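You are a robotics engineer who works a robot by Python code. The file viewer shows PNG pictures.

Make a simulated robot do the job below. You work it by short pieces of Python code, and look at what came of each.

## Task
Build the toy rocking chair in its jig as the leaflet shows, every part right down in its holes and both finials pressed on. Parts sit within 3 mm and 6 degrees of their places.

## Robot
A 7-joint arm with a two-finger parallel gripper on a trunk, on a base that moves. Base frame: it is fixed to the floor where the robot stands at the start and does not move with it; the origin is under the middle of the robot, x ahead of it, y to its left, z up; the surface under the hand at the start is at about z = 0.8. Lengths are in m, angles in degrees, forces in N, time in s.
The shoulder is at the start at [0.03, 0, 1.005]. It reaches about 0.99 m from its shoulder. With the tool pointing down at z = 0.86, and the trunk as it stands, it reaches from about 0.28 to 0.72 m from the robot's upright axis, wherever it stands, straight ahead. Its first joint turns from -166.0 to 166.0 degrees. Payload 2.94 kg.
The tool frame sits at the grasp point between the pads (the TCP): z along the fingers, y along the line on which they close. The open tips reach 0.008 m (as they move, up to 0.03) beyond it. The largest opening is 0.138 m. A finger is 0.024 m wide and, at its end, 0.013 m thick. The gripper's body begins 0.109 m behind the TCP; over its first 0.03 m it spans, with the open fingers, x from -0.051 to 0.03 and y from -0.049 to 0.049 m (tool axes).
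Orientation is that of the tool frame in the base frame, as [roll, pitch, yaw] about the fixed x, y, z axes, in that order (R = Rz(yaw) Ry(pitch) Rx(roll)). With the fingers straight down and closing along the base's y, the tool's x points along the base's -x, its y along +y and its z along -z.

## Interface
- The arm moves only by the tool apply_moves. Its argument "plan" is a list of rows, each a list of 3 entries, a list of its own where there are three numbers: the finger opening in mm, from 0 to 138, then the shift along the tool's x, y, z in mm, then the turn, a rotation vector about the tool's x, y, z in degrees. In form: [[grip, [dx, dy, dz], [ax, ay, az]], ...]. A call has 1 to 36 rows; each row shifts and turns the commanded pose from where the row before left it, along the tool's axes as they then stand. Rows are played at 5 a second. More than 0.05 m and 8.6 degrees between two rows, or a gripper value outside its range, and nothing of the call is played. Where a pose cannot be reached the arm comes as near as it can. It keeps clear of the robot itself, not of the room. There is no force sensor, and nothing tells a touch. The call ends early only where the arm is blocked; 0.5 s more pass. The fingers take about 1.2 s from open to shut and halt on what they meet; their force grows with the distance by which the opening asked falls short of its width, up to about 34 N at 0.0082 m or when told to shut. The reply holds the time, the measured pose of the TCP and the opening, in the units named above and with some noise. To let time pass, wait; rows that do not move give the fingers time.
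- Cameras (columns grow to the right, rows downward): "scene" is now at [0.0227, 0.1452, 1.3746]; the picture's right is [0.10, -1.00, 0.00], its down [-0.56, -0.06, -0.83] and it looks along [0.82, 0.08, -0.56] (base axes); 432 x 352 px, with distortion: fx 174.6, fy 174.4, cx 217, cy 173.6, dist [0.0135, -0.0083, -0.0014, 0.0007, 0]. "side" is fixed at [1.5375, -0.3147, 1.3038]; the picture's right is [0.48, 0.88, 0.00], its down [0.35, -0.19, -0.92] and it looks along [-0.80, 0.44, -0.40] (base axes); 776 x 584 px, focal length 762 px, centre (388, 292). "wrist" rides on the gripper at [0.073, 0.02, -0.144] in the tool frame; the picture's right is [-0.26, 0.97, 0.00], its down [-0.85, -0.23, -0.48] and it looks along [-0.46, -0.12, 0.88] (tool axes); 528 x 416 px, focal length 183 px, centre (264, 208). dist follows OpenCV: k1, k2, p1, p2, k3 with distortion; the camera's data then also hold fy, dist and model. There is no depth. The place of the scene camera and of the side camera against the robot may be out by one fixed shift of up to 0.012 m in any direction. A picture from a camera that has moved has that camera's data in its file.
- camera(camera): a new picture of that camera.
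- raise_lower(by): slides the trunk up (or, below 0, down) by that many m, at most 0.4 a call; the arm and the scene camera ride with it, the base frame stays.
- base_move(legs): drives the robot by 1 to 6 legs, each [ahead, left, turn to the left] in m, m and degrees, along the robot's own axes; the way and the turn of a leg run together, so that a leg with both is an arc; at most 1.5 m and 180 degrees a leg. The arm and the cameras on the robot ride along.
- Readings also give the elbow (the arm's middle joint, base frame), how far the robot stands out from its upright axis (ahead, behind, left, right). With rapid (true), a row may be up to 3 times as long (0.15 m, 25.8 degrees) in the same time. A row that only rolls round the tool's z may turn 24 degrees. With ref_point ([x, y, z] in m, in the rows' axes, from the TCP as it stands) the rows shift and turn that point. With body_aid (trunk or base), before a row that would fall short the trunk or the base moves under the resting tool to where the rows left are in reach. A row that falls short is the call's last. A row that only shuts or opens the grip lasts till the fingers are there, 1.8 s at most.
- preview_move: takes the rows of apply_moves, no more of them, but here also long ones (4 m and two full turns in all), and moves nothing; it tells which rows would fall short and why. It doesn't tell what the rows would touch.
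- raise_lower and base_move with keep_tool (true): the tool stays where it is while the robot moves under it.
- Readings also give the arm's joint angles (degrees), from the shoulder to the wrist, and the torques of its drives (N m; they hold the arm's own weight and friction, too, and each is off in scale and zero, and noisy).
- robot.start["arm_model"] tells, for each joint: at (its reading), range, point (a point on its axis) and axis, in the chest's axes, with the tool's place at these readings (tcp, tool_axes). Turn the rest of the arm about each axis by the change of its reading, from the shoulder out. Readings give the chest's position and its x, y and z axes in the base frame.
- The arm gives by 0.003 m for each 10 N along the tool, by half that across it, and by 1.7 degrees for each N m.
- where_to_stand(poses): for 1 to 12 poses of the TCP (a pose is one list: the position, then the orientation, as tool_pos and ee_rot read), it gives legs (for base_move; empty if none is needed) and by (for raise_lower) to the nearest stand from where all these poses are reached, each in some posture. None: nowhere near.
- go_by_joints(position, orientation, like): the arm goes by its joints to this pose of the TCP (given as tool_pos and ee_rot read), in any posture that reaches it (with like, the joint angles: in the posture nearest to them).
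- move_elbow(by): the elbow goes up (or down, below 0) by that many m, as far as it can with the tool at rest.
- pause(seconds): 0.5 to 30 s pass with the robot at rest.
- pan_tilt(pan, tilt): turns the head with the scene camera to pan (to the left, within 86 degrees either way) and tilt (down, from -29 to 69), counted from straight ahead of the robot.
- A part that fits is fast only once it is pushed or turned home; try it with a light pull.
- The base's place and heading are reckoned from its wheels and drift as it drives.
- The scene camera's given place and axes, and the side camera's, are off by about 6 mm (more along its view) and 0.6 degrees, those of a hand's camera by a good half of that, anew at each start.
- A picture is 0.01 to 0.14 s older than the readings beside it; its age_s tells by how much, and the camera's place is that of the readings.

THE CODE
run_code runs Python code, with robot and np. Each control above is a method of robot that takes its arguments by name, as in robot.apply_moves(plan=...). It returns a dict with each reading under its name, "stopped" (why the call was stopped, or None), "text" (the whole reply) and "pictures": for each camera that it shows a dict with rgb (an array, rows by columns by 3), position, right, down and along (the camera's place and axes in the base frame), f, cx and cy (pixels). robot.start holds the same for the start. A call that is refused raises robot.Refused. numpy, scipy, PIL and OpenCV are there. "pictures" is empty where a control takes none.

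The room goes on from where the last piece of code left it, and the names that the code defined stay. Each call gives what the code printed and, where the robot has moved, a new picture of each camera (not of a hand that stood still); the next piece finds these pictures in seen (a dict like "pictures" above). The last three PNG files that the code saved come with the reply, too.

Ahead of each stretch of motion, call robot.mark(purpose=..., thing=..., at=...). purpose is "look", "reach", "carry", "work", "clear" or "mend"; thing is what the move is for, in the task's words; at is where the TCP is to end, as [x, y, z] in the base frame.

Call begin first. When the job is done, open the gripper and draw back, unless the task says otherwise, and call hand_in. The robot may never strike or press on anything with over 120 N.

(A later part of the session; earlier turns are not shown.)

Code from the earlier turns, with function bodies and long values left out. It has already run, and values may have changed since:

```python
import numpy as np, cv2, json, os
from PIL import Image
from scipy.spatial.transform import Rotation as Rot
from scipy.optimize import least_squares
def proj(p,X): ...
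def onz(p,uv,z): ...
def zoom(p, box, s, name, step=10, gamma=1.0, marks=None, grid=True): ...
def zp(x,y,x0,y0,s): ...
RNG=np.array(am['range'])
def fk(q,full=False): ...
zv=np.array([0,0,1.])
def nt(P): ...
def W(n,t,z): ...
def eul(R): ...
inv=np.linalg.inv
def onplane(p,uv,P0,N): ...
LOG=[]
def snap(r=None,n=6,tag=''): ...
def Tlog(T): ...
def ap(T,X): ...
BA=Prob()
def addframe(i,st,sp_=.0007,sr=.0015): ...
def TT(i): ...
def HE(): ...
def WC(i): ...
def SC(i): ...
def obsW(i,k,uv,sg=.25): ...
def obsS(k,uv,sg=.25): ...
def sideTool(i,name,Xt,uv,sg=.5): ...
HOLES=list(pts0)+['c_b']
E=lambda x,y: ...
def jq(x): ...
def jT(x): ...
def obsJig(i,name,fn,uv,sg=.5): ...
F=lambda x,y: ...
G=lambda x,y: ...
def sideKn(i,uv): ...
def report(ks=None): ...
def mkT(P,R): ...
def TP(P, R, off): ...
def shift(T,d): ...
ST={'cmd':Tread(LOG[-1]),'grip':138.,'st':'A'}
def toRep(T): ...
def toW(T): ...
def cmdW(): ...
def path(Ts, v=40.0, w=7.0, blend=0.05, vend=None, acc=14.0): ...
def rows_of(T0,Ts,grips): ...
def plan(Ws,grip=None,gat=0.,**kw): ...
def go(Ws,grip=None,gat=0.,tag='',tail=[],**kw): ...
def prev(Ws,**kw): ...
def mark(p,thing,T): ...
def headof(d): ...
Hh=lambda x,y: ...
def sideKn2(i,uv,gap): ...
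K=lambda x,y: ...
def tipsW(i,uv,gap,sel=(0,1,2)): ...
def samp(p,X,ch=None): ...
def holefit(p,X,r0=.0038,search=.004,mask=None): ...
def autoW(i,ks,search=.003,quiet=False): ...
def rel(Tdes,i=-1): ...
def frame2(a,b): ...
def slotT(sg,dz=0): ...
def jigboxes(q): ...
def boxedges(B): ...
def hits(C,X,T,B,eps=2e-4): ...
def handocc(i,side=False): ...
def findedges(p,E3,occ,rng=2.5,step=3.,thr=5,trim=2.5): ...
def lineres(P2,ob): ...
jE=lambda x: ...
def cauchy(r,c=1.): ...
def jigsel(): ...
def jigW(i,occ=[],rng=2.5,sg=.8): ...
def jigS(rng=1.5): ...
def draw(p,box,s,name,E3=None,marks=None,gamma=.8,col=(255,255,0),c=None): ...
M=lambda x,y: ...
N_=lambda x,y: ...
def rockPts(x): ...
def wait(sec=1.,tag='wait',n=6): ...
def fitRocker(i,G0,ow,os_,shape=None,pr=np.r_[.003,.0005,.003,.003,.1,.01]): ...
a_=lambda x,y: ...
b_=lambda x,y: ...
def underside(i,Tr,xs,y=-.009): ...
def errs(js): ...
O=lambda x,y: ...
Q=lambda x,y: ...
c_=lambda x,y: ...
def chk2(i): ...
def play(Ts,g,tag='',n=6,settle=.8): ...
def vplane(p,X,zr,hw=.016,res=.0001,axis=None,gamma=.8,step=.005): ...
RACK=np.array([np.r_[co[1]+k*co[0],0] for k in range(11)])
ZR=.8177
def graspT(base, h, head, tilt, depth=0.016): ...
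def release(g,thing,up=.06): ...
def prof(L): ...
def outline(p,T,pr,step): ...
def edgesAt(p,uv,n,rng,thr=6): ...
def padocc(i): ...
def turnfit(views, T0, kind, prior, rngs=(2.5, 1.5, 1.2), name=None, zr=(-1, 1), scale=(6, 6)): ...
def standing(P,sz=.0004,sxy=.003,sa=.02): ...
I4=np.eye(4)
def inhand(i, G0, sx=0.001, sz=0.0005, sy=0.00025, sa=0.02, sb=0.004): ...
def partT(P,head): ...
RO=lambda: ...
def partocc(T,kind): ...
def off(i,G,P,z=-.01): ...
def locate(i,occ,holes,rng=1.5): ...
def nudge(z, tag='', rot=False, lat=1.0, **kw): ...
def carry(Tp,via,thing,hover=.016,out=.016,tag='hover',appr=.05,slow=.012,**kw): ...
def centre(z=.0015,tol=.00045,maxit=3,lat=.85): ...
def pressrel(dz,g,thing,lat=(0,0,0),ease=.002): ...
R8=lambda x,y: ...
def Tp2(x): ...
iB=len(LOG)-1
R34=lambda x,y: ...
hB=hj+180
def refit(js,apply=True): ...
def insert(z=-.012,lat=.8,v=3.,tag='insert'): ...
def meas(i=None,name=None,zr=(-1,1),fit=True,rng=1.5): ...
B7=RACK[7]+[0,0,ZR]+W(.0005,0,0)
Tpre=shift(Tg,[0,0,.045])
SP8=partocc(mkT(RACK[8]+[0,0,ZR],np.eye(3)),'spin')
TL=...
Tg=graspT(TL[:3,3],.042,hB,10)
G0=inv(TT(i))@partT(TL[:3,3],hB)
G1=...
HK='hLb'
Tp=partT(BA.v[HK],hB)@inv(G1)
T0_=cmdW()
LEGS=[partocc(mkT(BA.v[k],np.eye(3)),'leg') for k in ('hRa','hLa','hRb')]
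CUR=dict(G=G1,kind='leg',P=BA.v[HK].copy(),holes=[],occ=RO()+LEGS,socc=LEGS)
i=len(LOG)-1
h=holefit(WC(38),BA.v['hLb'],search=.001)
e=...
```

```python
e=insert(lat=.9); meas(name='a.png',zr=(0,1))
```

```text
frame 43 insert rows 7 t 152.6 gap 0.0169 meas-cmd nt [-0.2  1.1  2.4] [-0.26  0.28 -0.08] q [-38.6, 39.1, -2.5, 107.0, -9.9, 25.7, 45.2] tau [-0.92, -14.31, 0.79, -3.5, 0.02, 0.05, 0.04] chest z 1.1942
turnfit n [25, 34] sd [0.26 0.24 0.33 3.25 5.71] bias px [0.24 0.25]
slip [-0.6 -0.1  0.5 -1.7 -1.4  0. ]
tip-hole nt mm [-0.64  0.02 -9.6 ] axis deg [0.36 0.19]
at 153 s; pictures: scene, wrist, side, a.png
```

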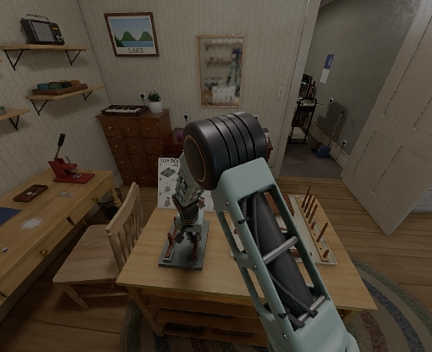

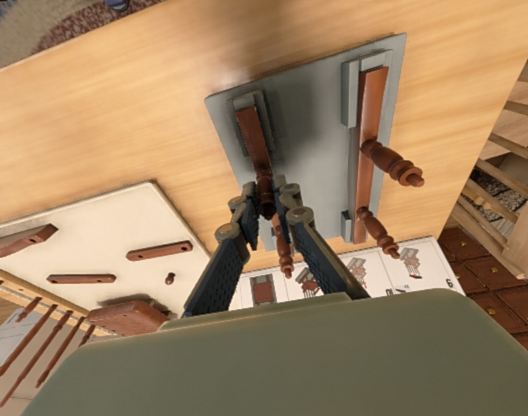

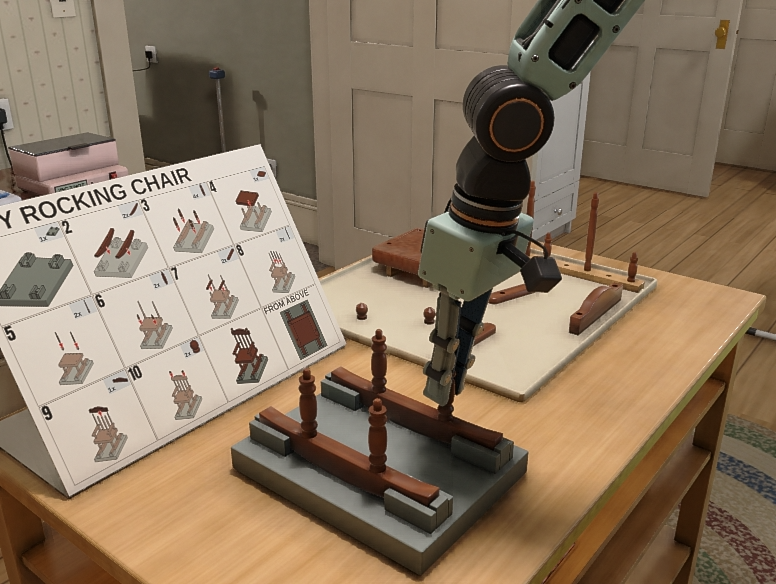

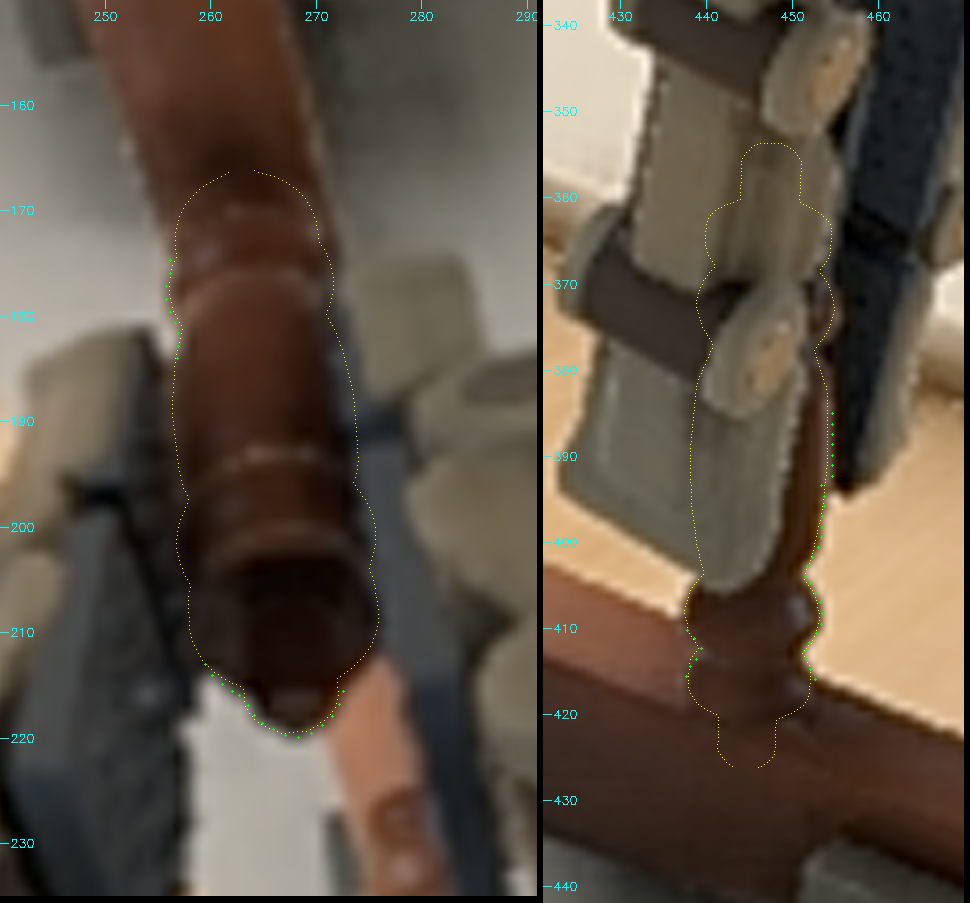

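```python
pressrel(.002,34,'leg',lat=W(.0003,0,0))
T0_=cmdW()
e=go([shift(T0_,[0,0,.075])],tag='up',vend=20)
i=len(LOG)-1; LEGS=[partocc(mkT(BA.v[k],np.eye(3)),'leg') for k in ('hRa','hLa','hRb','hLb')]
locate(i,RO()+LEGS,[]); BA.solve(); iUp=i
SH=['s_armN','s_armF','s_b0','s_b1','s_b2','s_b3','s_b4']
Ps=np.array([BA.v[k] for k in SH]); print((np.array([nt(p) for p in Ps])*1000).round(1))
# seat frame: x to the chair's front, origin on top, on the line of the rear holes, at its middle
def seatH(b,a): return np.array([(b,-a,0),(b,a,0),(0,-a,0),(0,-a/2,0),(0,0,0),(0,a/2,0),(0,a,0)])
s=least_squares(lambda x:(ap(partT(x[:3],x[3]*1000),seatH(x[4],x[5]))-Ps).ravel(),[*Ps[4],-.066,.087,.064],x_scale=1e-3); print(s.x,(s.fun*1000).round(1))
TS0=partT(s.x[:3],s.x[3]*1000); SB,SA=s.x[4:6]
import matplotlib; matplotlib.use('Agg'); import matplotlib.pyplot as plt
```

```text
press tau [-1.75, -12.06, 0.88, -2.66, 0.2, -0.19, 0.11] z err 5.0
frame 44 up rows 5 t 156.2 gap 0.0343 meas-cmd nt [-0.4  0.5 -0.8] [-0.09 -0.2  -0.15] q [-37.6, 30.8, -1.3, 105.9, -8.7, 35.5, 43.1] tau [-0.27, -16.54, -0.12, -5.67, -0.18, -0.36, 0.06] chest z 1.1931
[[527.6  87.6 849.3]
 [655.3  89.8 849.4]
 [526.  174.4 849.3]
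 [557.9 175.  849.4]
 [589.8 175.3 849.7]
 [621.9 176.2 849.3]
 [653.5 176.4 849.6]]
[ 0.47535751  0.39082753  0.84943151 -0.06614372  0.08680015  0.06382506] [-0.  -0.   0.1 -0.1 -0.   0.1  0.  -0.   0.1  0.  -0.1  0.   0.   0.2
 -0.2 -0.  -0.2  0.1  0.1  0.2 -0.2]
Traceback (most recent call last):
  File "code63", line 13, in <module>
    import matplotlib; matplotlib.use('Agg'); import matplotlib.pyplot as plt
    ^^^^^^^^^^^^^^^^^
ModuleNotFoundError: No module named 'matplotlib'
at 156 s; pictures: scene, wrist, side
```

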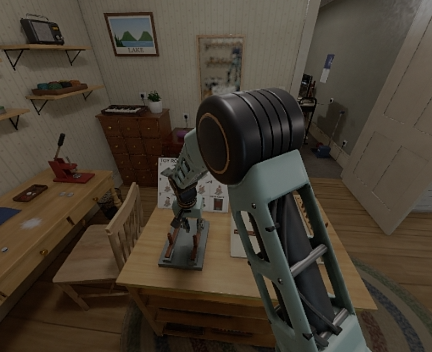

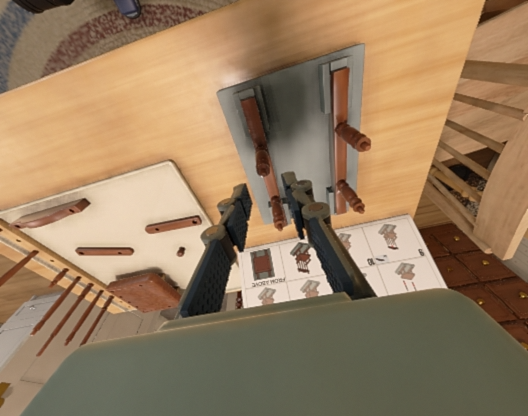

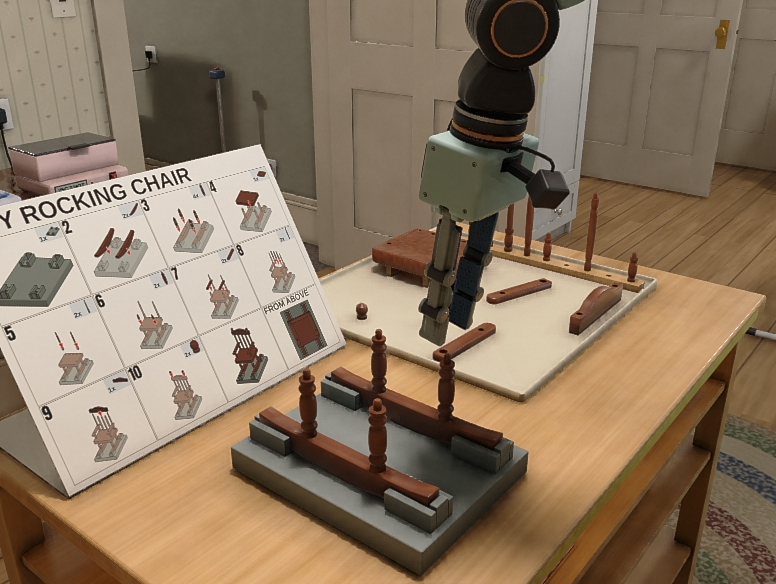

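```python
def seatsil(p,face,occ=[],T=None,box=(-.0105,.1245,.076,-.0225)):
    T=TS0 if T is None else T
    C=ap(inv(T),p['position']); ax,sg={'F':(0,1),'B':(0,-1),'L':(1,1),'R':(1,-1)}[face]; ot=1-ax
    w={'F':box[1],'B':-box[0],'L':box[2],'R':box[2]}[face]; cw=sg*C[ax]
    z=box[3] if cw>w else 0.
    d=np.array([w-cw,z-C[2]]); d/=np.linalg.norm(d); nn=np.array([-d[1],d[0]]); nn*=np.sign(nn[0])
    al=np.linspace(-.05,.05,21) if ax==0 else np.linspace(.01,.1,21); oo=np.arange(-.005,.005,.0001); out=[]
    for a in al:
        X=np.zeros((len(oo),3)); X[:,ax]=sg*(w+oo*nn[0]); X[:,2]=z+oo*nn[1]; X[:,ot]=a; X=ap(T,X); uv=proj(p,X)
        if uv.min()<2 or uv[:,0].max()>p['rgb'].shape[1]-3 or uv[:,1].max()>p['rgb'].shape[0]-3: continue
        if any(hits(p['position'],X[[0,50,-1]],To,B).any() for To,B in occ): continue
        V=samp(p,X); lo=V[:10].mean(0); hi=V[-10:].mean(0); q=np.log(V+8); ch=q[:,0]-q[:,1]
        if ch[:10].mean()-ch[-10:].mean()<.12: continue
        g=np.linalg.norm(V[6:]-V[:-6],axis=1)*(ch[:-6]>ch[6:]); j=np.argmax(g); ww=np.clip(g-.6*g[j],0,None); out.append((ww*oo[3:-3]).sum()/ww.sum())
    if len(out)<4: return None
    return nn,nn@[w,z]+np.median(out),np.std(out),len(out)
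SIL={f:[] for f in 'FBLR'}
for j in (0,2,3,4,11,12,18,19,24,25,33,34,35,39,40):
    for f in 'FBLR':
        o=seatsil(WC(j),f,[handocc(j)])
        if o: SIL[f].append((j,*o))
for f in 'FBLR':
    o=seatsil(SC(20),f)
    if o: SIL[f].append((-1,*o))
    print(f)
    for j,nn,h,sd,n in sorted(SIL[f],key=lambda a:a[1][1]):
        z=-.0225 if nn[1]<0 else 0
        print('  ',j,'ang %.1f h %.1f  sharp-corner w %.1f sd %.2f n %d'%(np.degrees(np.arcsin(nn[1])),h*1000,(h-nn[1]*z)/nn[0]*1000,sd*1000,n))
```

```text
F
   -1 ang -63.1 h 77.7  sharp-corner w 127.4 sd 0.94 n 10
   11 ang -47.2 h 101.8  sharp-corner w 125.5 sd 0.18 n 9
   4 ang -15.3 h 127.9  sharp-corner w 126.5 sd 1.17 n 21
   3 ang -10.6 h 127.4  sharp-corner w 125.4 sd 0.50 n 21
   2 ang -3.2 h 127.3  sharp-corner w 126.2 sd 0.37 n 16
   39 ang 44.9 h 88.3  sharp-corner w 124.5 sd 0.15 n 14
   34 ang 46.1 h 86.2  sharp-corner w 124.4 sd 0.21 n 6
   18 ang 50.4 h 79.0  sharp-corner w 123.9 sd 0.11 n 21
   24 ang 52.2 h 76.0  sharp-corner w 123.9 sd 0.07 n 21
   25 ang 59.7 h 62.2  sharp-corner w 123.4 sd 0.11 n 21
   19 ang 59.9 h 61.8  sharp-corner w 123.2 sd 0.13 n 20
B
   25 ang -30.3 h 21.4  sharp-corner w 11.6 sd 1.23 n 9
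   24 ang -24.7 h 20.5  sharp-corner w 12.2 sd 1.03 n 12
   18 ang -23.3 h 20.2  sharp-corner w 12.3 sd 0.94 n 5
   33 ang 12.9 h 11.2  sharp-corner w 11.5 sd 0.49 n 8
   0 ang 19.6 h 11.1  sharp-corner w 11.8 sd 0.02 n 4
   2 ang 24.5 h 10.3  sharp-corner w 11.3 sd 0.15 n 9
   3 ang 46.4 h 7.6  sharp-corner w 11.0 sd 0.95 n 17
   -1 ang 67.1 h 3.6  sharp-corner w 9.4 sd 1.23 n 16
L
   -1 ang -52.5 h 64.6  sharp-corner w 76.7 sd 0.33 n 6
   39 ang -43.6 h 70.8  sharp-corner w 76.4 sd 0.38 n 13
   33 ang -33.8 h 76.6  sharp-corner w 77.2 sd 1.89 n 17
   2 ang 30.4 h 65.5  sharp-corner w 76.0 sd 0.39 n 16
   3 ang 40.9 h 57.1  sharp-corner w 75.5 sd 0.13 n 21
   4 ang 51.5 h 46.8  sharp-corner w 75.1 sd 0.29 n 20
R
   25 ang -27.7 h 77.7  sharp-corner w 75.9 sd 0.59 n 4
   24 ang -22.1 h 77.9  sharp-corner w 74.9 sd 0.22 n 6
   0 ang -21.5 h 76.8  sharp-corner w 73.7 sd 0.28 n 17
   2 ang -7.6 h 78.4  sharp-corner w 76.0 sd 0.39 n 21
   33 ang 46.7 h 51.0  sharp-corner w 74.4 sd 0.58 n 15
   -1 ang 59.6 h 37.4  sharp-corner w 73.9 sd 1.49 n 21
   11 ang 63.3 h 33.6  sharp-corner w 74.8 sd 0.28 n 11
at 156 s; pictures: none, as the robot has not moved
```

```python
LT={}
for k,js in dict(hRa=(41,42,44),hRb=(41,42,44),hLa=(44,36),hLb=(44,)).items():
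    oth=[partocc(mkT(BA.v[q],np.eye(3)),'leg') for q in ('hRa','hLa','hRb','hLb') if q!=k]
    T=turnfit([(SC(44),[padocc(44)],I4)]+[(WC(j),[padocc(j)]+oth,I4) for j in js],mkT(BA.v[k],np.eye(3)),'leg',standing(BA.v[k],sz=.0005,sxy=.0007,sa=.008),zr=(.0,1))
    LT[k]=T; print(k,'foot',(ap(inv(jT(BA.v['jig'])),T[:3,3])*1000).round(1),'top',(ap(inv(jT(BA.v['jig'])),ap(T,[0,0,.07]))*1000).round(1))
c=WC(12); Image.fromarray(np.hstack([zoom(LOG[12]['w'],(400,170,528,260),6,None,gamma=.55),])).save('a.png')
zoom(LOG[20]['s'],(365,235,495,295),11,'b.png',gamma=.6)
def ikq(Tw,q0,chest=None):
    r=ST['r']; Tc=mkT(r['chest position'],np.array(r['chest axes']).T); Tt=inv(Tc)@toRep(Tw)
    def f(q): T=fk(q); return np.r_[(T[:3,3]-Tt[:3,3])*1000,Rot.from_matrix(T[:3,:3]@Tt[:3,:3].T).as_rotvec(degrees=True)*5,(q-q0)*.01,(q[2])*.02]
    s=least_squares(f,np.clip(q0,RNG[:,0]+.1,RNG[:,1]-.1),bounds=(RNG[:,0],RNG[:,1])); return s.x,np.abs(s.fun[:6]).max()
def pinchT(TS,al,u0,z0,g,ydown=True,xs=.057):
    L=TS[:3,1]; a=np.radians(al); z=-L*np.cos(a)-zv*np.sin(a); dn=-zv*np.cos(a)+L*np.sin(a); y=dn if ydown else -dn
    R=np.array([np.cross(y,z),y,z]).T; tip=ap(TS,[xs,.076-u0,-.024+z0]); return mkT(tip-dn*g/2-z*.0287,R)
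for yd in (True,False):
    Tg=pinchT(TS0,13.5,.022,-.006,.04,yd); Th=pinchT(TS0,0,.022,0,.024,yd); Gs=inv(Th)@TS0
    TSf=jT(BA.v['jig'])@mkT([-.057,0,.0552+.064+.024],np.eye(3)); Tp=TSf@inv(Gs)
    Ws=[shift(cmdW(),W(0,.1,.03)),shift(Tg,W(.05,0,.12)),shift(Tg,W(.035,0,.004)),Tg,shift(Tg,[0,0,.03]),shift(Th,W(0,0,.14)),shift(Tp,W(0,0,.05)),Tp]
    Ts,u=path([cmdW()]+Ws); q=np.array(ST['r']['joint angles']); print('ydown',yd)
    for k,T in enumerate(Ts):
        q,er=ikq(T,q)
        if k%5==0 or k==len(Ts)-1: print('  %.1f'%u[k],q.round(0),round(er,1))
    prev(Ws)
```

```text
turnfit n [116, 99, 99, 69] sd [0.12 0.1  0.12 2.25 2.59] bias px [ 0.33  0.08  0.12 -0.  ]
hRa foot [-45.4 -55.5  55.9] top [-45.2 -55.5 125.9]
turnfit n [115, 102, 109, 67] sd [0.08 0.1  0.11 2.19 1.71] bias px [0.42 0.34 0.38 0.14]
hRb foot [ 44.  -55.2  55.6] top [ 44.2 -55.2 125.6]
turnfit n [112, 53, 7] sd [0.28 0.17 0.2  3.3  5.22] bias px [ 0.26 -0.03  0.21]
hLa foot [-44.7  55.7  55.4] top [-44.8  55.8 125.4]
turnfit n [110, 46] sd [0.27 0.19 0.21 3.41 4.59] bias px [0.26 0.13]
hLb foot [45.1 55.7 55.6] top [ 45.2  55.8 125.6]
ydown True
  0.1 [-36.  30.  -1. 107. -10.  35.  43.] 0.0
  1.1 [-26.  21.  -2. 119. -26.  28.  36.] 0.0
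  1.5 [ -16.   27.    0.  129. -115.   26.   89.] 0.0
  1.8 [  58.   71.   62.  129. -164.   65.   40.] 5.9
  2.5 [  84.  118.   80.  109. -164.   28.  -41.] 28.5
  5.8 [  80.  118.   86.  103. -164.   20.  -42.] 39.3
  6.3 [  83.  118.   74.  111. -111.   -3. -100.] 0.1
  6.7 [ 14.  64.   1. 106. -80. -87. -80.] 0.0
  7.8 [  2.  72.   0.  92. -92. -90. -74.] 0.0
  8.0 [  2.  74.   0.  91. -92. -91. -75.] 0.0
42 every row is in reach
ydown False
  0.1 [-36.  30.  -1. 107. -10.  35.  43.] 0.0
  1.1 [-16.  19.   1. 123.   2.  20.  24.] 0.0
  1.5 [ 30.  28.  28. 131. -29. -16.  57.] 0.0
  1.8 [ 19.  43.   0. 126. -33. -54.  83.] 0.0
  2.6 [ 21.  66.   0. 110. -22. -72.  92.] 0.0
  5.8 [ 20.  66.   0. 105. -22. -78.  93.] 0.0
  6.3 [ 20.  63.  -1. 111. -53. -87.  95.] 0.0
  6.7 [ 13.  64.  -0. 106. -80. -88. 100.] 0.0
  7.8 [  2.  72.   0.  92. -92. -90. 106.] 0.0
  8.0 [  2.  74.   0.  91. -92. -91. 105.] 0.0
42 every row is in reach
at 156 s; pictures: scene, wrist, side, a.png, b.png
```

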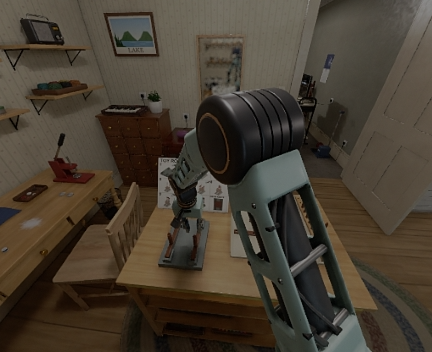

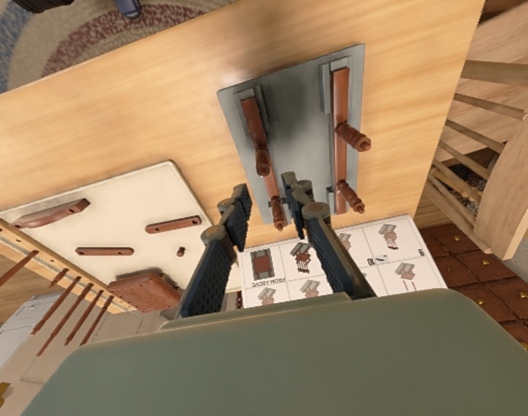

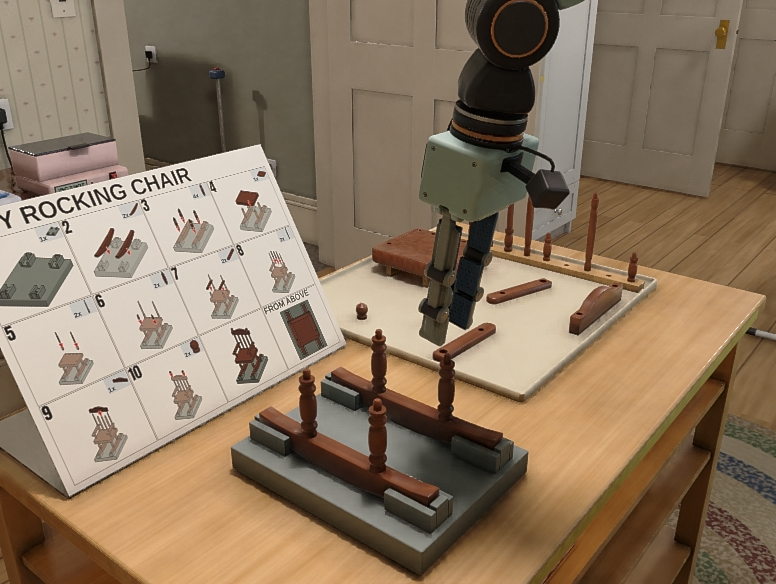

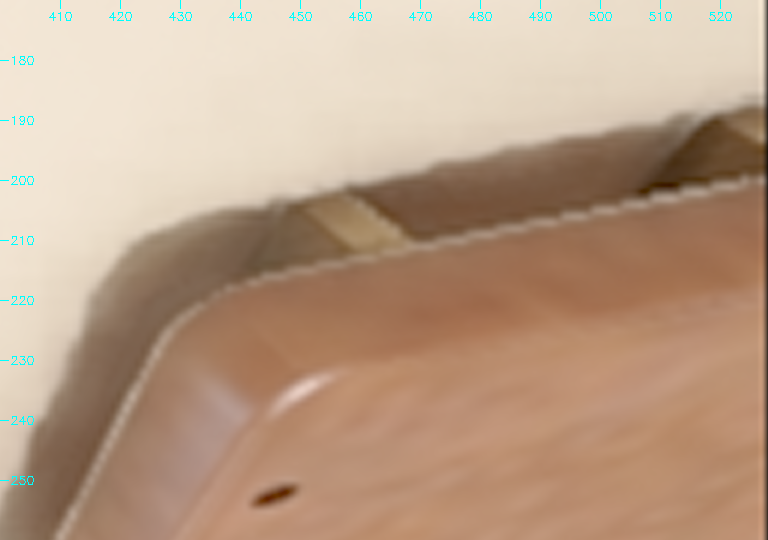

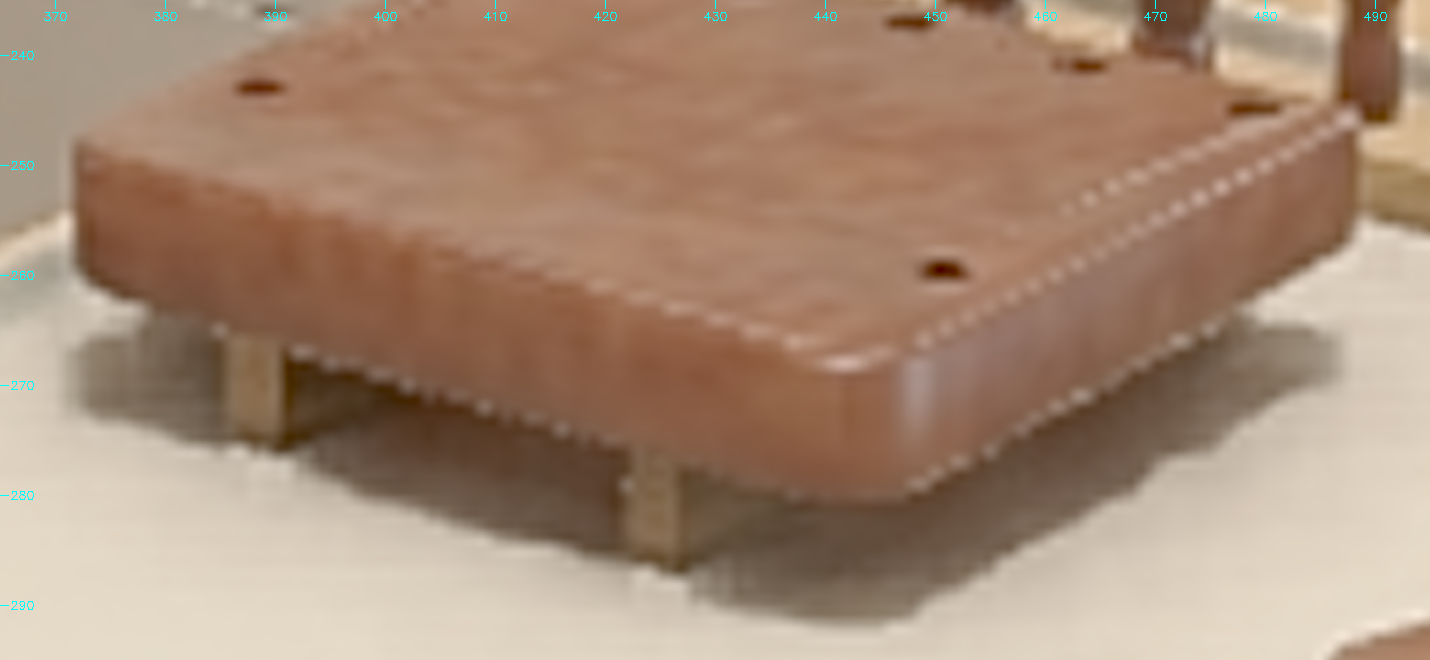

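```python
for uv in ((422,285.6),(427.3,286.7),(385.5,275.2),(391,276.3)): print('rail',(ap(inv(TS0),onz(SC(20),uv,.8057))*1000).round(1))
Tg=pinchT(TS0,13.5,.022,-.006,.04,True); Tfree=shift(Tg,W(.05,0,.075))
qs,er=ikq(Tfree,np.array([20,55,0,115,-22,-65,-88.])); print(qs.round(1),er)
def fkW(q,full=False):
    r=ST['r']; Tc=toW(mkT(r['chest position'],np.array(r['chest axes']).T)); T,p=fk(q,True); return (Tc@T,ap(Tc,p)) if full else Tc@T
HP=np.array([(sx*.015,sy*.04,.03) for sx in (-1,1) for sy in (-1,1)]+[(x,y,z) for x in (-.051,.095) for y in (-.049,.049) for z in (-.11,-.18)]+[(x,y,-.272) for x in (-.055,.055) for y in (-.055,.055)])
q0=np.array(ST['r']['joint angles'])
for s_ in np.linspace(0,1,11):
    T=fkW(q0+(qs-q0)*s_); P=np.array([nt(p) for p in ap(T,HP)]); print('%.1f'%s_,nt(T[:3,3]).round(3),'min z %.3f max t %.3f min n %.3f'%(P[:,2].min(),P[:,1].max(),P[:,0].min()))
qg,_=ikq(Tg,qs); T,p=fkW(qg,True); print(qg.round(0),np.array([nt(a) for a in p]).round(3))
```

```text
rail [119.4  30.6 -43.7]
rail [117.8  40.1 -43.7]
rail [121.1 -44.3 -43.7]
rail [119.2 -33.9 -43.7]
[ 2.140e+01  6.240e+01  1.000e-01  1.128e+02 -2.280e+01 -7.200e+01
 -8.820e+01] 0.0003164826229835469
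0.0 [ 0.923 -0.306  0.986] min z 0.954 max t -0.250 min n 0.891
0.1 [ 0.871 -0.281  0.962] min z 0.929 max t -0.202 min n 0.842
0.2 [ 0.824 -0.25   0.943] min z 0.909 max t -0.153 min n 0.787
0.3 [ 0.783 -0.213  0.927] min z 0.890 max t -0.102 min n 0.740
0.4 [ 0.749 -0.172  0.916] min z 0.874 max t -0.049 min n 0.701
0.5 [ 0.723 -0.127  0.908] min z 0.862 max t 0.003 min n 0.673
0.6 [ 0.705 -0.079  0.903] min z 0.854 max t 0.054 min n 0.654
0.7 [ 0.695 -0.03   0.903] min z 0.851 max t 0.102 min n 0.646
0.8 [0.694 0.02  0.905] min z 0.854 max t 0.146 min n 0.648
0.9 [0.702 0.07  0.911] min z 0.861 max t 0.185 min n 0.659
1.0 [0.718 0.12  0.921] min z 0.875 max t 0.218 min n 0.679
[ 19.  76.   0.  95. -21. -68. -87.] [[ 1.354 -0.02   1.053]
 [ 1.354 -0.02   1.193]
 [ 1.255  0.015  1.22 ]
 [ 1.016  0.098  1.25 ]
 [ 0.968  0.114  1.144]
 [ 0.933  0.124  0.909]
 [ 0.864  0.123  0.893]]
at 156 s; pictures: none, as the robot has not moved
```

```python
Tm=fkW(q0+(qs-q0)*.12); Tm[:3,3]=W(.88,-.19,1.03)
q1,_=ikq(Tm,q0); print(q1.round(0))
def chkj(q0,qs):
    for s_ in np.linspace(0,1,11):
        T=fkW(q0+(qs-q0)*s_); P=np.array([nt(p) for p in ap(T,HP)]); print('%.1f'%s_,nt(T[:3,3]).round(3),'min z %.3f max t %.3f min n %.3f'%(P[:,2].min(),P[:,1].max(),P[:,0].min()))
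Tfree=shift(Tg,W(.055,0,.09)); qs,er=ikq(Tfree,qs)
chkj(q1,qs)
```

```text
[-20.  20.   1. 116.  -5.  27.  14.]
0.0 [ 0.88 -0.19  1.03] min z 0.996 max t -0.107 min n 0.849
0.1 [ 0.838 -0.166  1.011] min z 0.975 max t -0.074 min n 0.800
0.2 [ 0.8   -0.138  0.993] min z 0.955 max t -0.036 min n 0.758
0.3 [ 0.769 -0.108  0.978] min z 0.936 max t 0.003 min n 0.722
0.4 [ 0.743 -0.076  0.966] min z 0.920 max t 0.041 min n 0.694
0.5 [ 0.724 -0.043  0.955] min z 0.906 max t 0.078 min n 0.674
0.6 [ 0.711 -0.01   0.947] min z 0.896 max t 0.112 min n 0.661
0.7 [0.704 0.024 0.941] min z 0.889 max t 0.144 min n 0.656
0.8 [0.704 0.057 0.937] min z 0.885 max t 0.173 min n 0.659
0.9 [0.711 0.089 0.935] min z 0.886 max t 0.197 min n 0.669
1.0 [0.723 0.12  0.936] min z 0.890 max t 0.218 min n 0.684
at 156 s; pictures: none, as the robot has not moved
```

```python
mark('reach','seat',Tg)
Ts,g=plan([Tm],acc=18,vend=25); r=robot.apply_moves(plan=rows_of(ST['cmd'],Ts,g)); ST['cmd']=Ts[-1]; print(r['joint angles'],r['stopped'])
def byjoints(Tw,q,tag):
    Tr=toRep(Tw); r=robot.go_by_joints(position=[float(v) for v in Tr[:3,3]],orientation=[float(v) for v in eul(Tr[:3,:3])],like=[float(v) for v in q]); print(r['stopped'],r['text'][-200:] if r['stopped'] else '')
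    ST['cmd']=Tr; r=robot.pause(seconds=.6); ST['r']=r
    e=snap(r,6,tag); e['cmd']=Tr.copy(); addframe(len(LOG)-1,ST['st'])
    d=e['T'][:3,3]-Tr[:3,3]; a=Rot.from_matrix(e['T'][:3,:3]@Tr[:3,:3].T).as_rotvec(degrees=True)
    print('frame',len(LOG)-1,tag,'t',r['time'],'meas-cmd',(nt(d)*1000).round(1),nt(a).round(2),'q',r['joint angles'],'chest',r['chest position']); return e
e=byjoints(Tfree,qs,'level')
i=len(LOG)-1
zoom(e['w'],(0,0,528,330),2.8,'a.png',marks=proj(WC(i),[BA.v[k] for k in HOLES]))
```

```text
[-18.1, 20.5, 3.2, 115.5, -7.0, 27.4, 15.3] None
None 
frame 45 level t 161.0 meas-cmd [-0.3 -0.  -0. ] [-0.    0.07 -0.13] q [20.2, 60.2, -1.3, 115.0, -22.4, -72.4, -87.0] chest [1.2406, 0.4655, 1.1944]
at 161 s; pictures: scene, wrist, side, a.png
```

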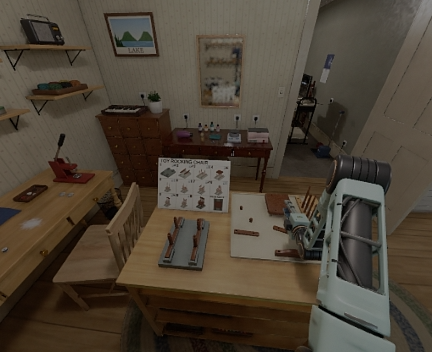

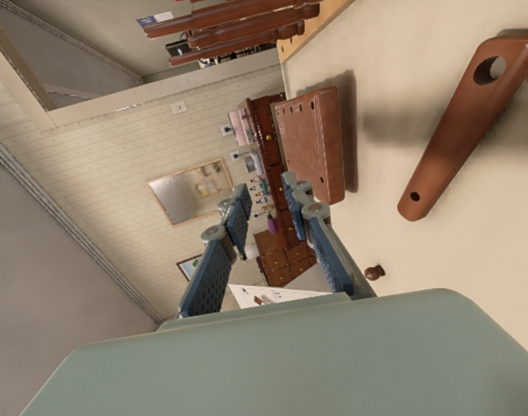

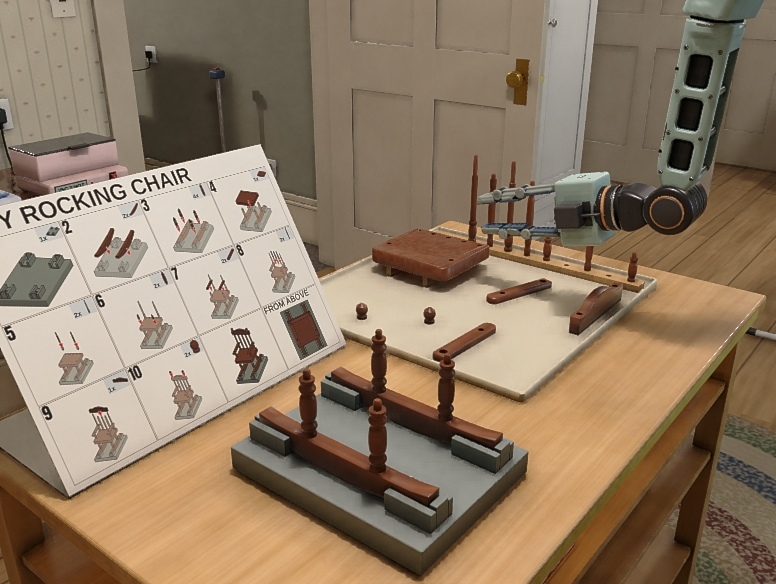

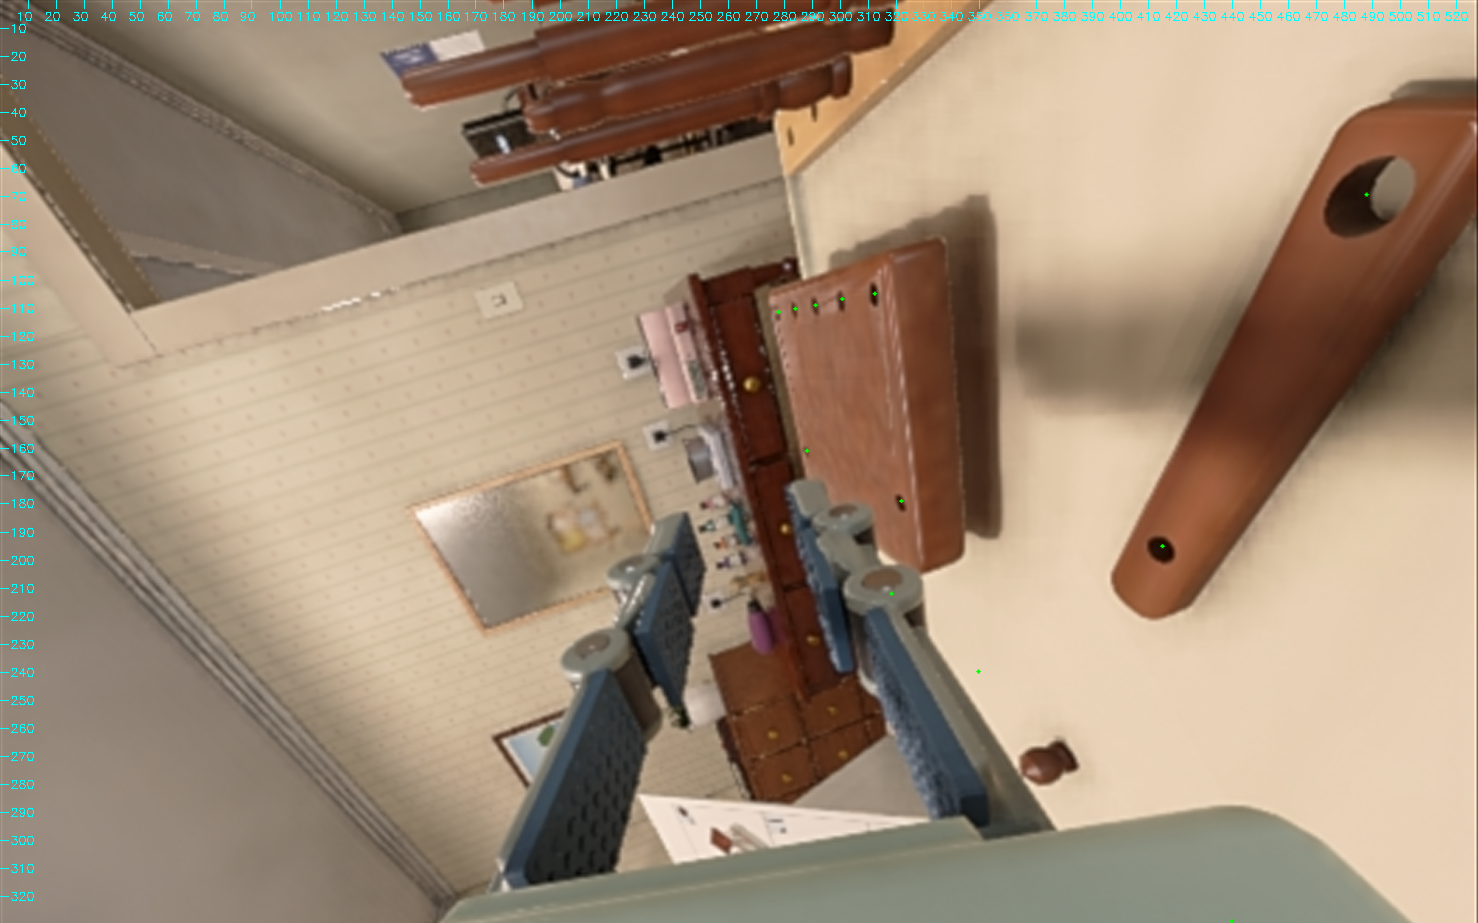

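```python
autoW(i,['a1s','s_b4','s_armF','s_b3'],search=.002); print(BA.solve(),BA.worst(3)); errs([i]); report()
Ps=np.array([BA.v[k] for k in SH]); s=least_squares(lambda x:(ap(partT(x[:3],x[3]*1000),seatH(x[4],x[5]))-Ps).ravel(),[*Ps[4],-.066,.087,.064],x_scale=1e-3); TS0=partT(s.x[:3],s.x[3]*1000); print(s.x)
Tpre=pinchT(TS0,20,-.006,-.002,.04)
e=go([shift(Tpre,W(.006,0,.03)),Tpre],grip=40,tag='pre seat',v=25,vend=6,blend=.02)
i=len(LOG)-1
zoom(e['w'],(200,40,440,290),5,'a.png',marks=proj(WC(i),[BA.v[k] for k in HOLES]),gamma=.7)
zoom(e['s'],(420,190,660,340),6,'b.png',gamma=.7)
```

```text
45 a1s [-0.3 -1.4] d 8.1 rms 0.04 36
45 s_b4 [-0.8 -0.5] d 7.3 rms 0.1 36
45 s_armF [-1.1 -1.4] d 7.7 rms 0.09 36
45 s_b3 [-1.5 -1. ] d 7.3 rms 0.1 36
1141.0345811454138 [(4.0, 'pad0'), (3.4, ('st', 2, 'tips')), (3.1, 'jigS')]
45 level [-0.5  0.5 -0.5] [ 0.02  0.08 -0.13] [20.2, 60.2, -1.3, 115.0, -22.4, -72.4, -87.0]
HE [  67.9   16.2 -139.6] [-2.3  1.8  7.6 -2.   0.2 -3.2] [0.1 0.2 0.3 0.6 0.6 0.5]
side [14.5 -0.4  7.9 -2.1 -6.1 -1.7] stS [-3.   0.7 -0.1  0.4  0.2  6.3] pad [ 11.5  11.4   6.8 -27.2 -32.7 -66.   70.4]
jig [ 875.4 -361.5  802.1] 23.27 {'L': 124.7, 'W': 94.4, 'H': 26.7, 's': 55.0, 'wi': 9.7, 'wo': 17.2, 'a0': 65.4, 'a1': 118.3, 'hw': 20.8, 'e0': 111.1, 'he': 24.6, 'we': 9.3, 'zt': 802.1} [0.2 0.2 0.6 0.5]
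[ 0.47531958  0.39081396  0.84946789 -0.06612669  0.08682493  0.06383458]
frame 46 pre seat rows 7 t 163.4 gap 0.0405 meas-cmd nt [-0.5  1.   0.6] [-0.02 -0.08  0.13] q [18.1, 69.7, -1.9, 102.6, -21.6, -63.3, -85.2] tau [-0.4, -20.03, 0.36, -3.3, 0.03, -1.73, 0.05] chest z 1.1944
at 163 s; pictures: scene, wrist, side, a.png, b.png
```

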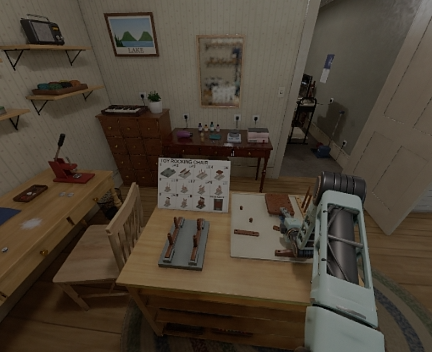

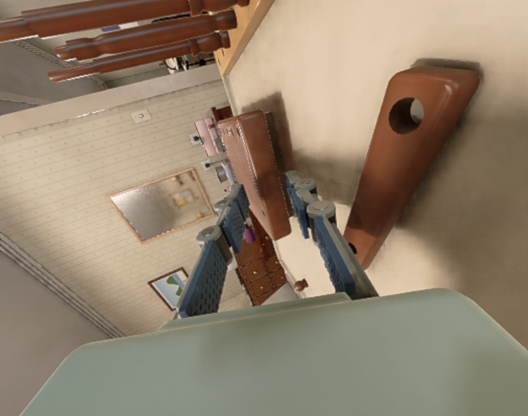

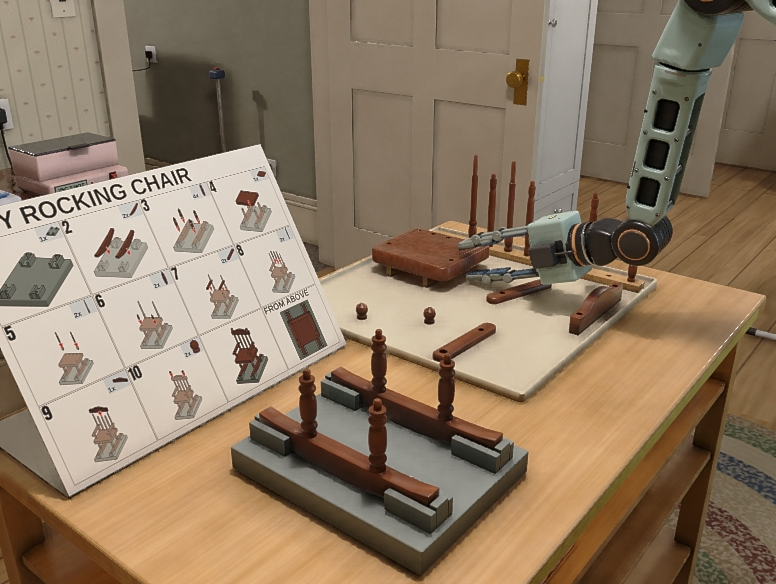

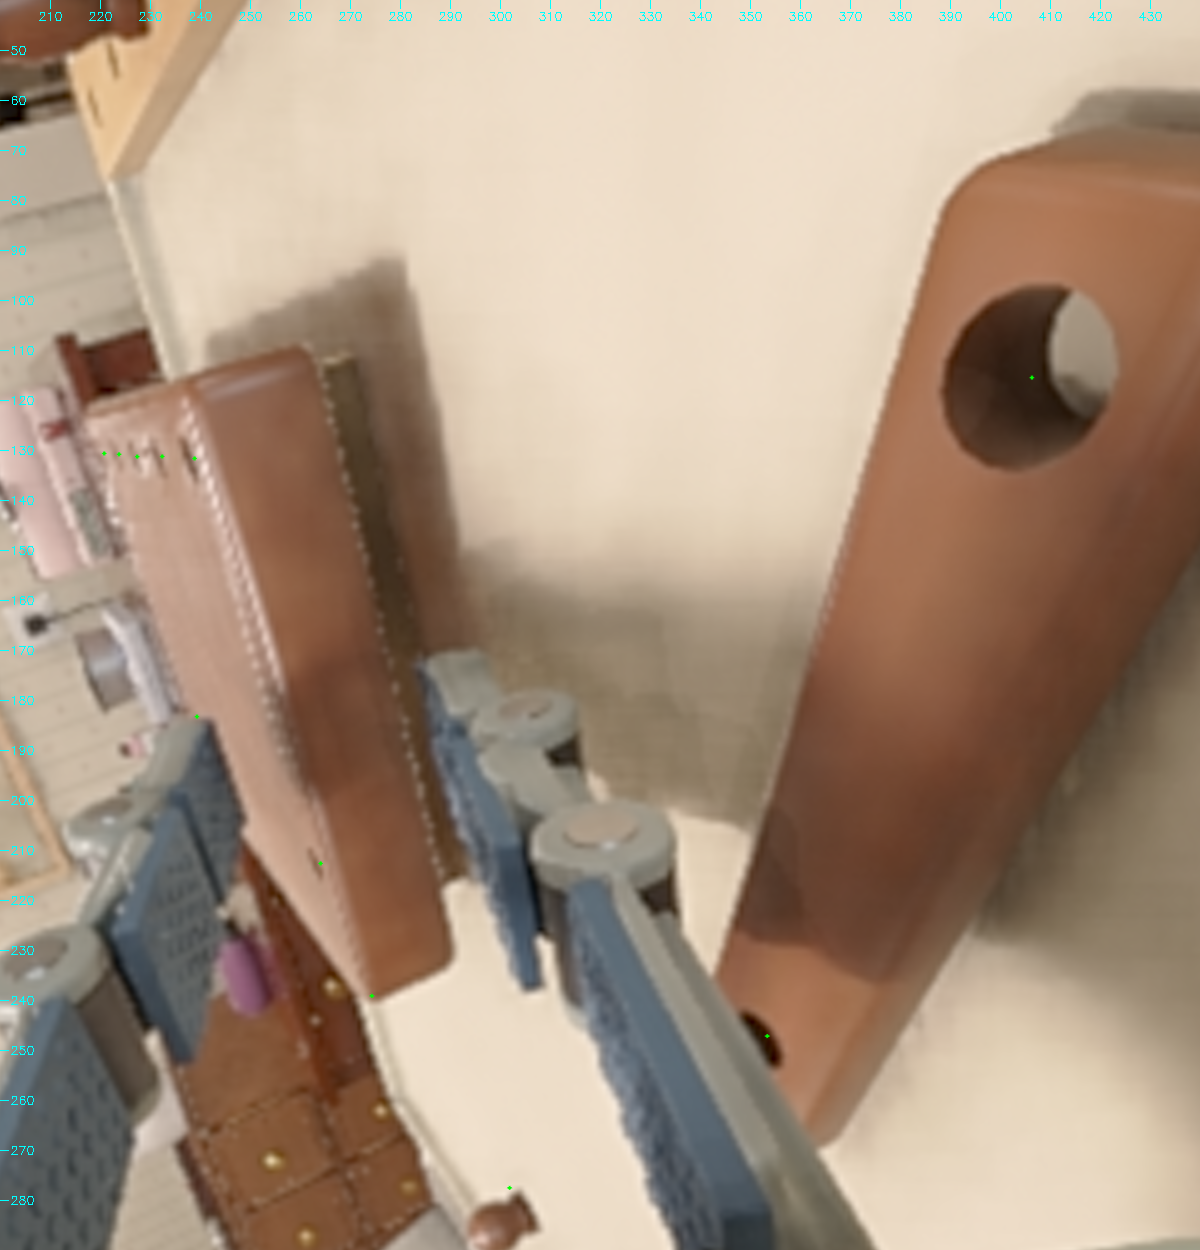

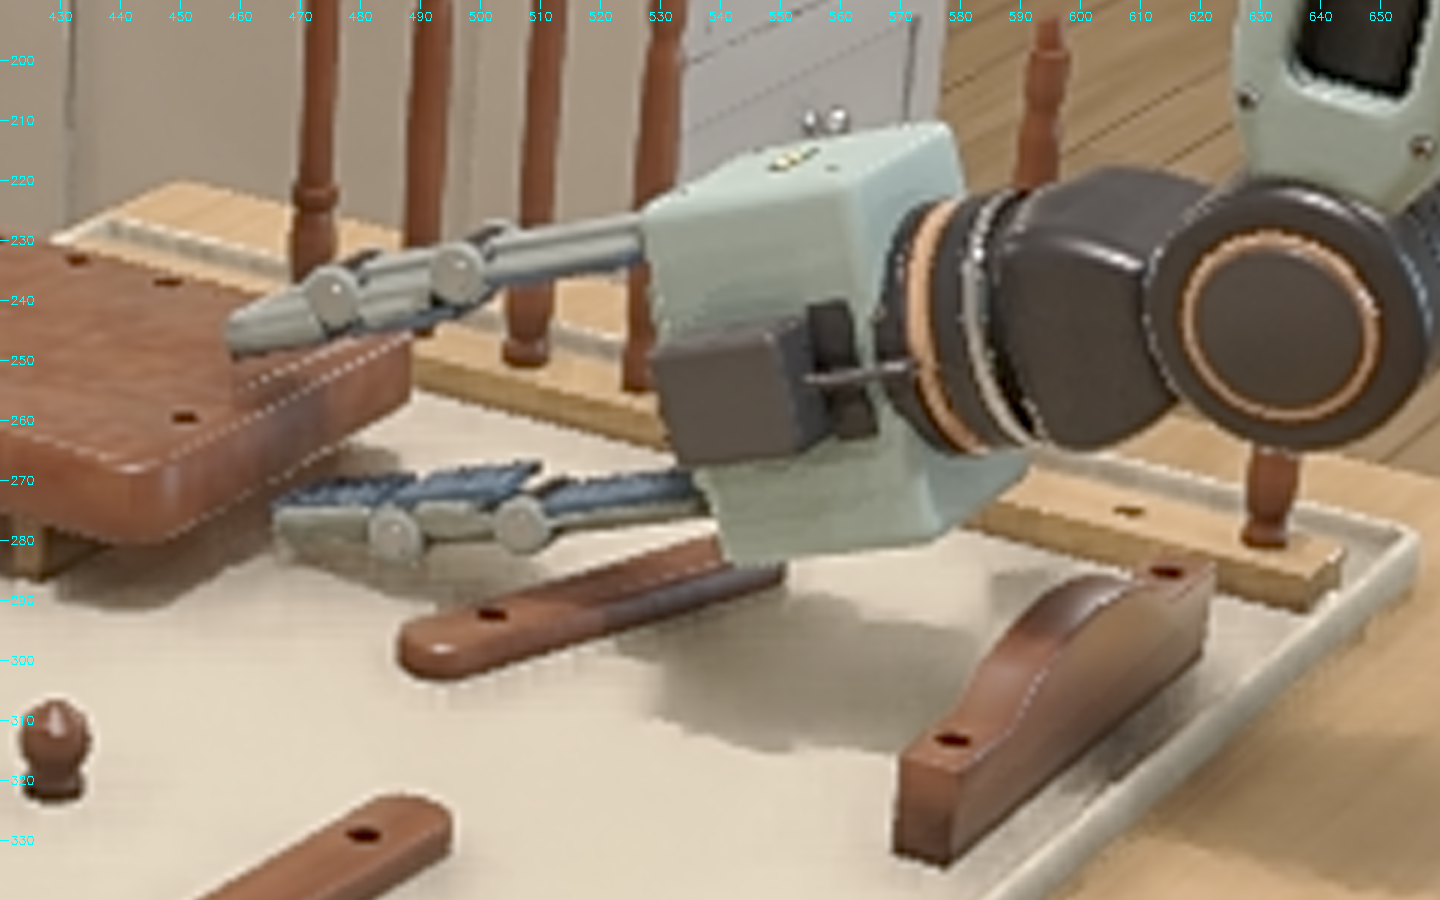

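```python
a_=lambda x,y:zp(x,y,200,40,5)
obsW(i,'a1b',a_(1030,377),1.); obsW(i,'s_b4',a_(190,457),.5); obsW(i,'s_armF',a_(316,862),.5); BA.solve(['f%d'%i]); errs([i])
c=WC(i); N=TS0[:3,1]; P0=ap(TS0,[0,.076,0])
for nm,uv in dict(bot1=(322,380),bot2=(390,660),bot3=(441,880),top1=(215,480),top2=(290,740)).items(): print(nm,(ap(inv(TS0),onplane(c,a_(*uv),P0,N))*1000).round(1))
Tt=TT(i); tipL=ap(Tt,[.0115,.0202,.0287]); print('model tip',(ap(inv(TS0),tipL)*1000).round(1),proj(c,tipL),a_(418,661),' upper',proj(c,ap(Tt,[.0115,-.0202,.0287])),a_(212,720))
print('rail foot',(ap(inv(TS0),onplane(c,a_(357,357),ap(TS0,[0,.042,0]),N))*1000).round(1),(ap(inv(TS0),onplane(c,a_(420,650),ap(TS0,[0,.042,0]),N))*1000).round(1))
h=holefit(c,BA.v['a1b'],r0=.0056,search=0); print(h)
```

```text
46 pre seat [-0.6  0.7  0.1] [-0.01 -0.09  0.16] [18.1, 69.7, -1.9, 102.6, -21.6, -63.3, -85.2]
bot1 [ -6.   76.  -22.9]
bot2 [ 44.5  76.  -23.2]
bot3 [ 96.1  76.  -22.9]
top1 [ 3.7 76.  -0.2]
top2 [52.4 76.   0.5]
model tip [ 44.9  81.4 -26.1] [283.15299908 172.46357803] [283.6 172.2]  upper [242.68914032 182.88790642] [242.4 184. ]
rail foot [ -6.8  42.  -43.7] [ 56.7  42.  -43.4]
{'X': array([0.64773501, 0.46365308, 0.81658359]), 'uv': array([403.85672224, 116.16338899]), 'r': np.float64(0.005753511714703923), 'rms': np.float64(0.08292874519802587), 'n': 36}
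at 163 s; pictures: none, as the robot has not moved
```

```python
Ws=[pinchT(TS0,a,u,z,.04) for a,u,z in ((19.3,-.003,-.0028),(18.2,.003,-.0036),(17,.010,-.0045),(15.2,.016,-.0053),(13.9,.020,-.0056),(13.5,.022,-.0058))]
e=play([toRep(shift(T,W(.0004,-.0004,0))) for T in Ws],[40]*6,'in seat',settle=.5)
i=len(LOG)-1
zoom(e['w'],(200,40,440,290),5,'a.png',marks=proj(WC(i),[BA.v[k] for k in HOLES]),gamma=.7)
zoom(e['s'],(420,190,660,340),6,'b.png',gamma=.7,marks=proj(SC(i),[BA.v[k] for k in HOLES]))
```

```text
frame 47 in seat rows 6 t 165.5 gap 0.0405 meas-cmd nt [-1.   0.   0.5] [-0.04  0.15  0.29] q [18.1, 75.8, -0.9, 95.4, -20.6, -68.7, -85.9] tau [-0.46, -21.12, 0.61, -3.11, 0.08, -1.74, 0.0] chest z 1.1944
at 166 s; pictures: scene, wrist, side, a.png, b.png
```

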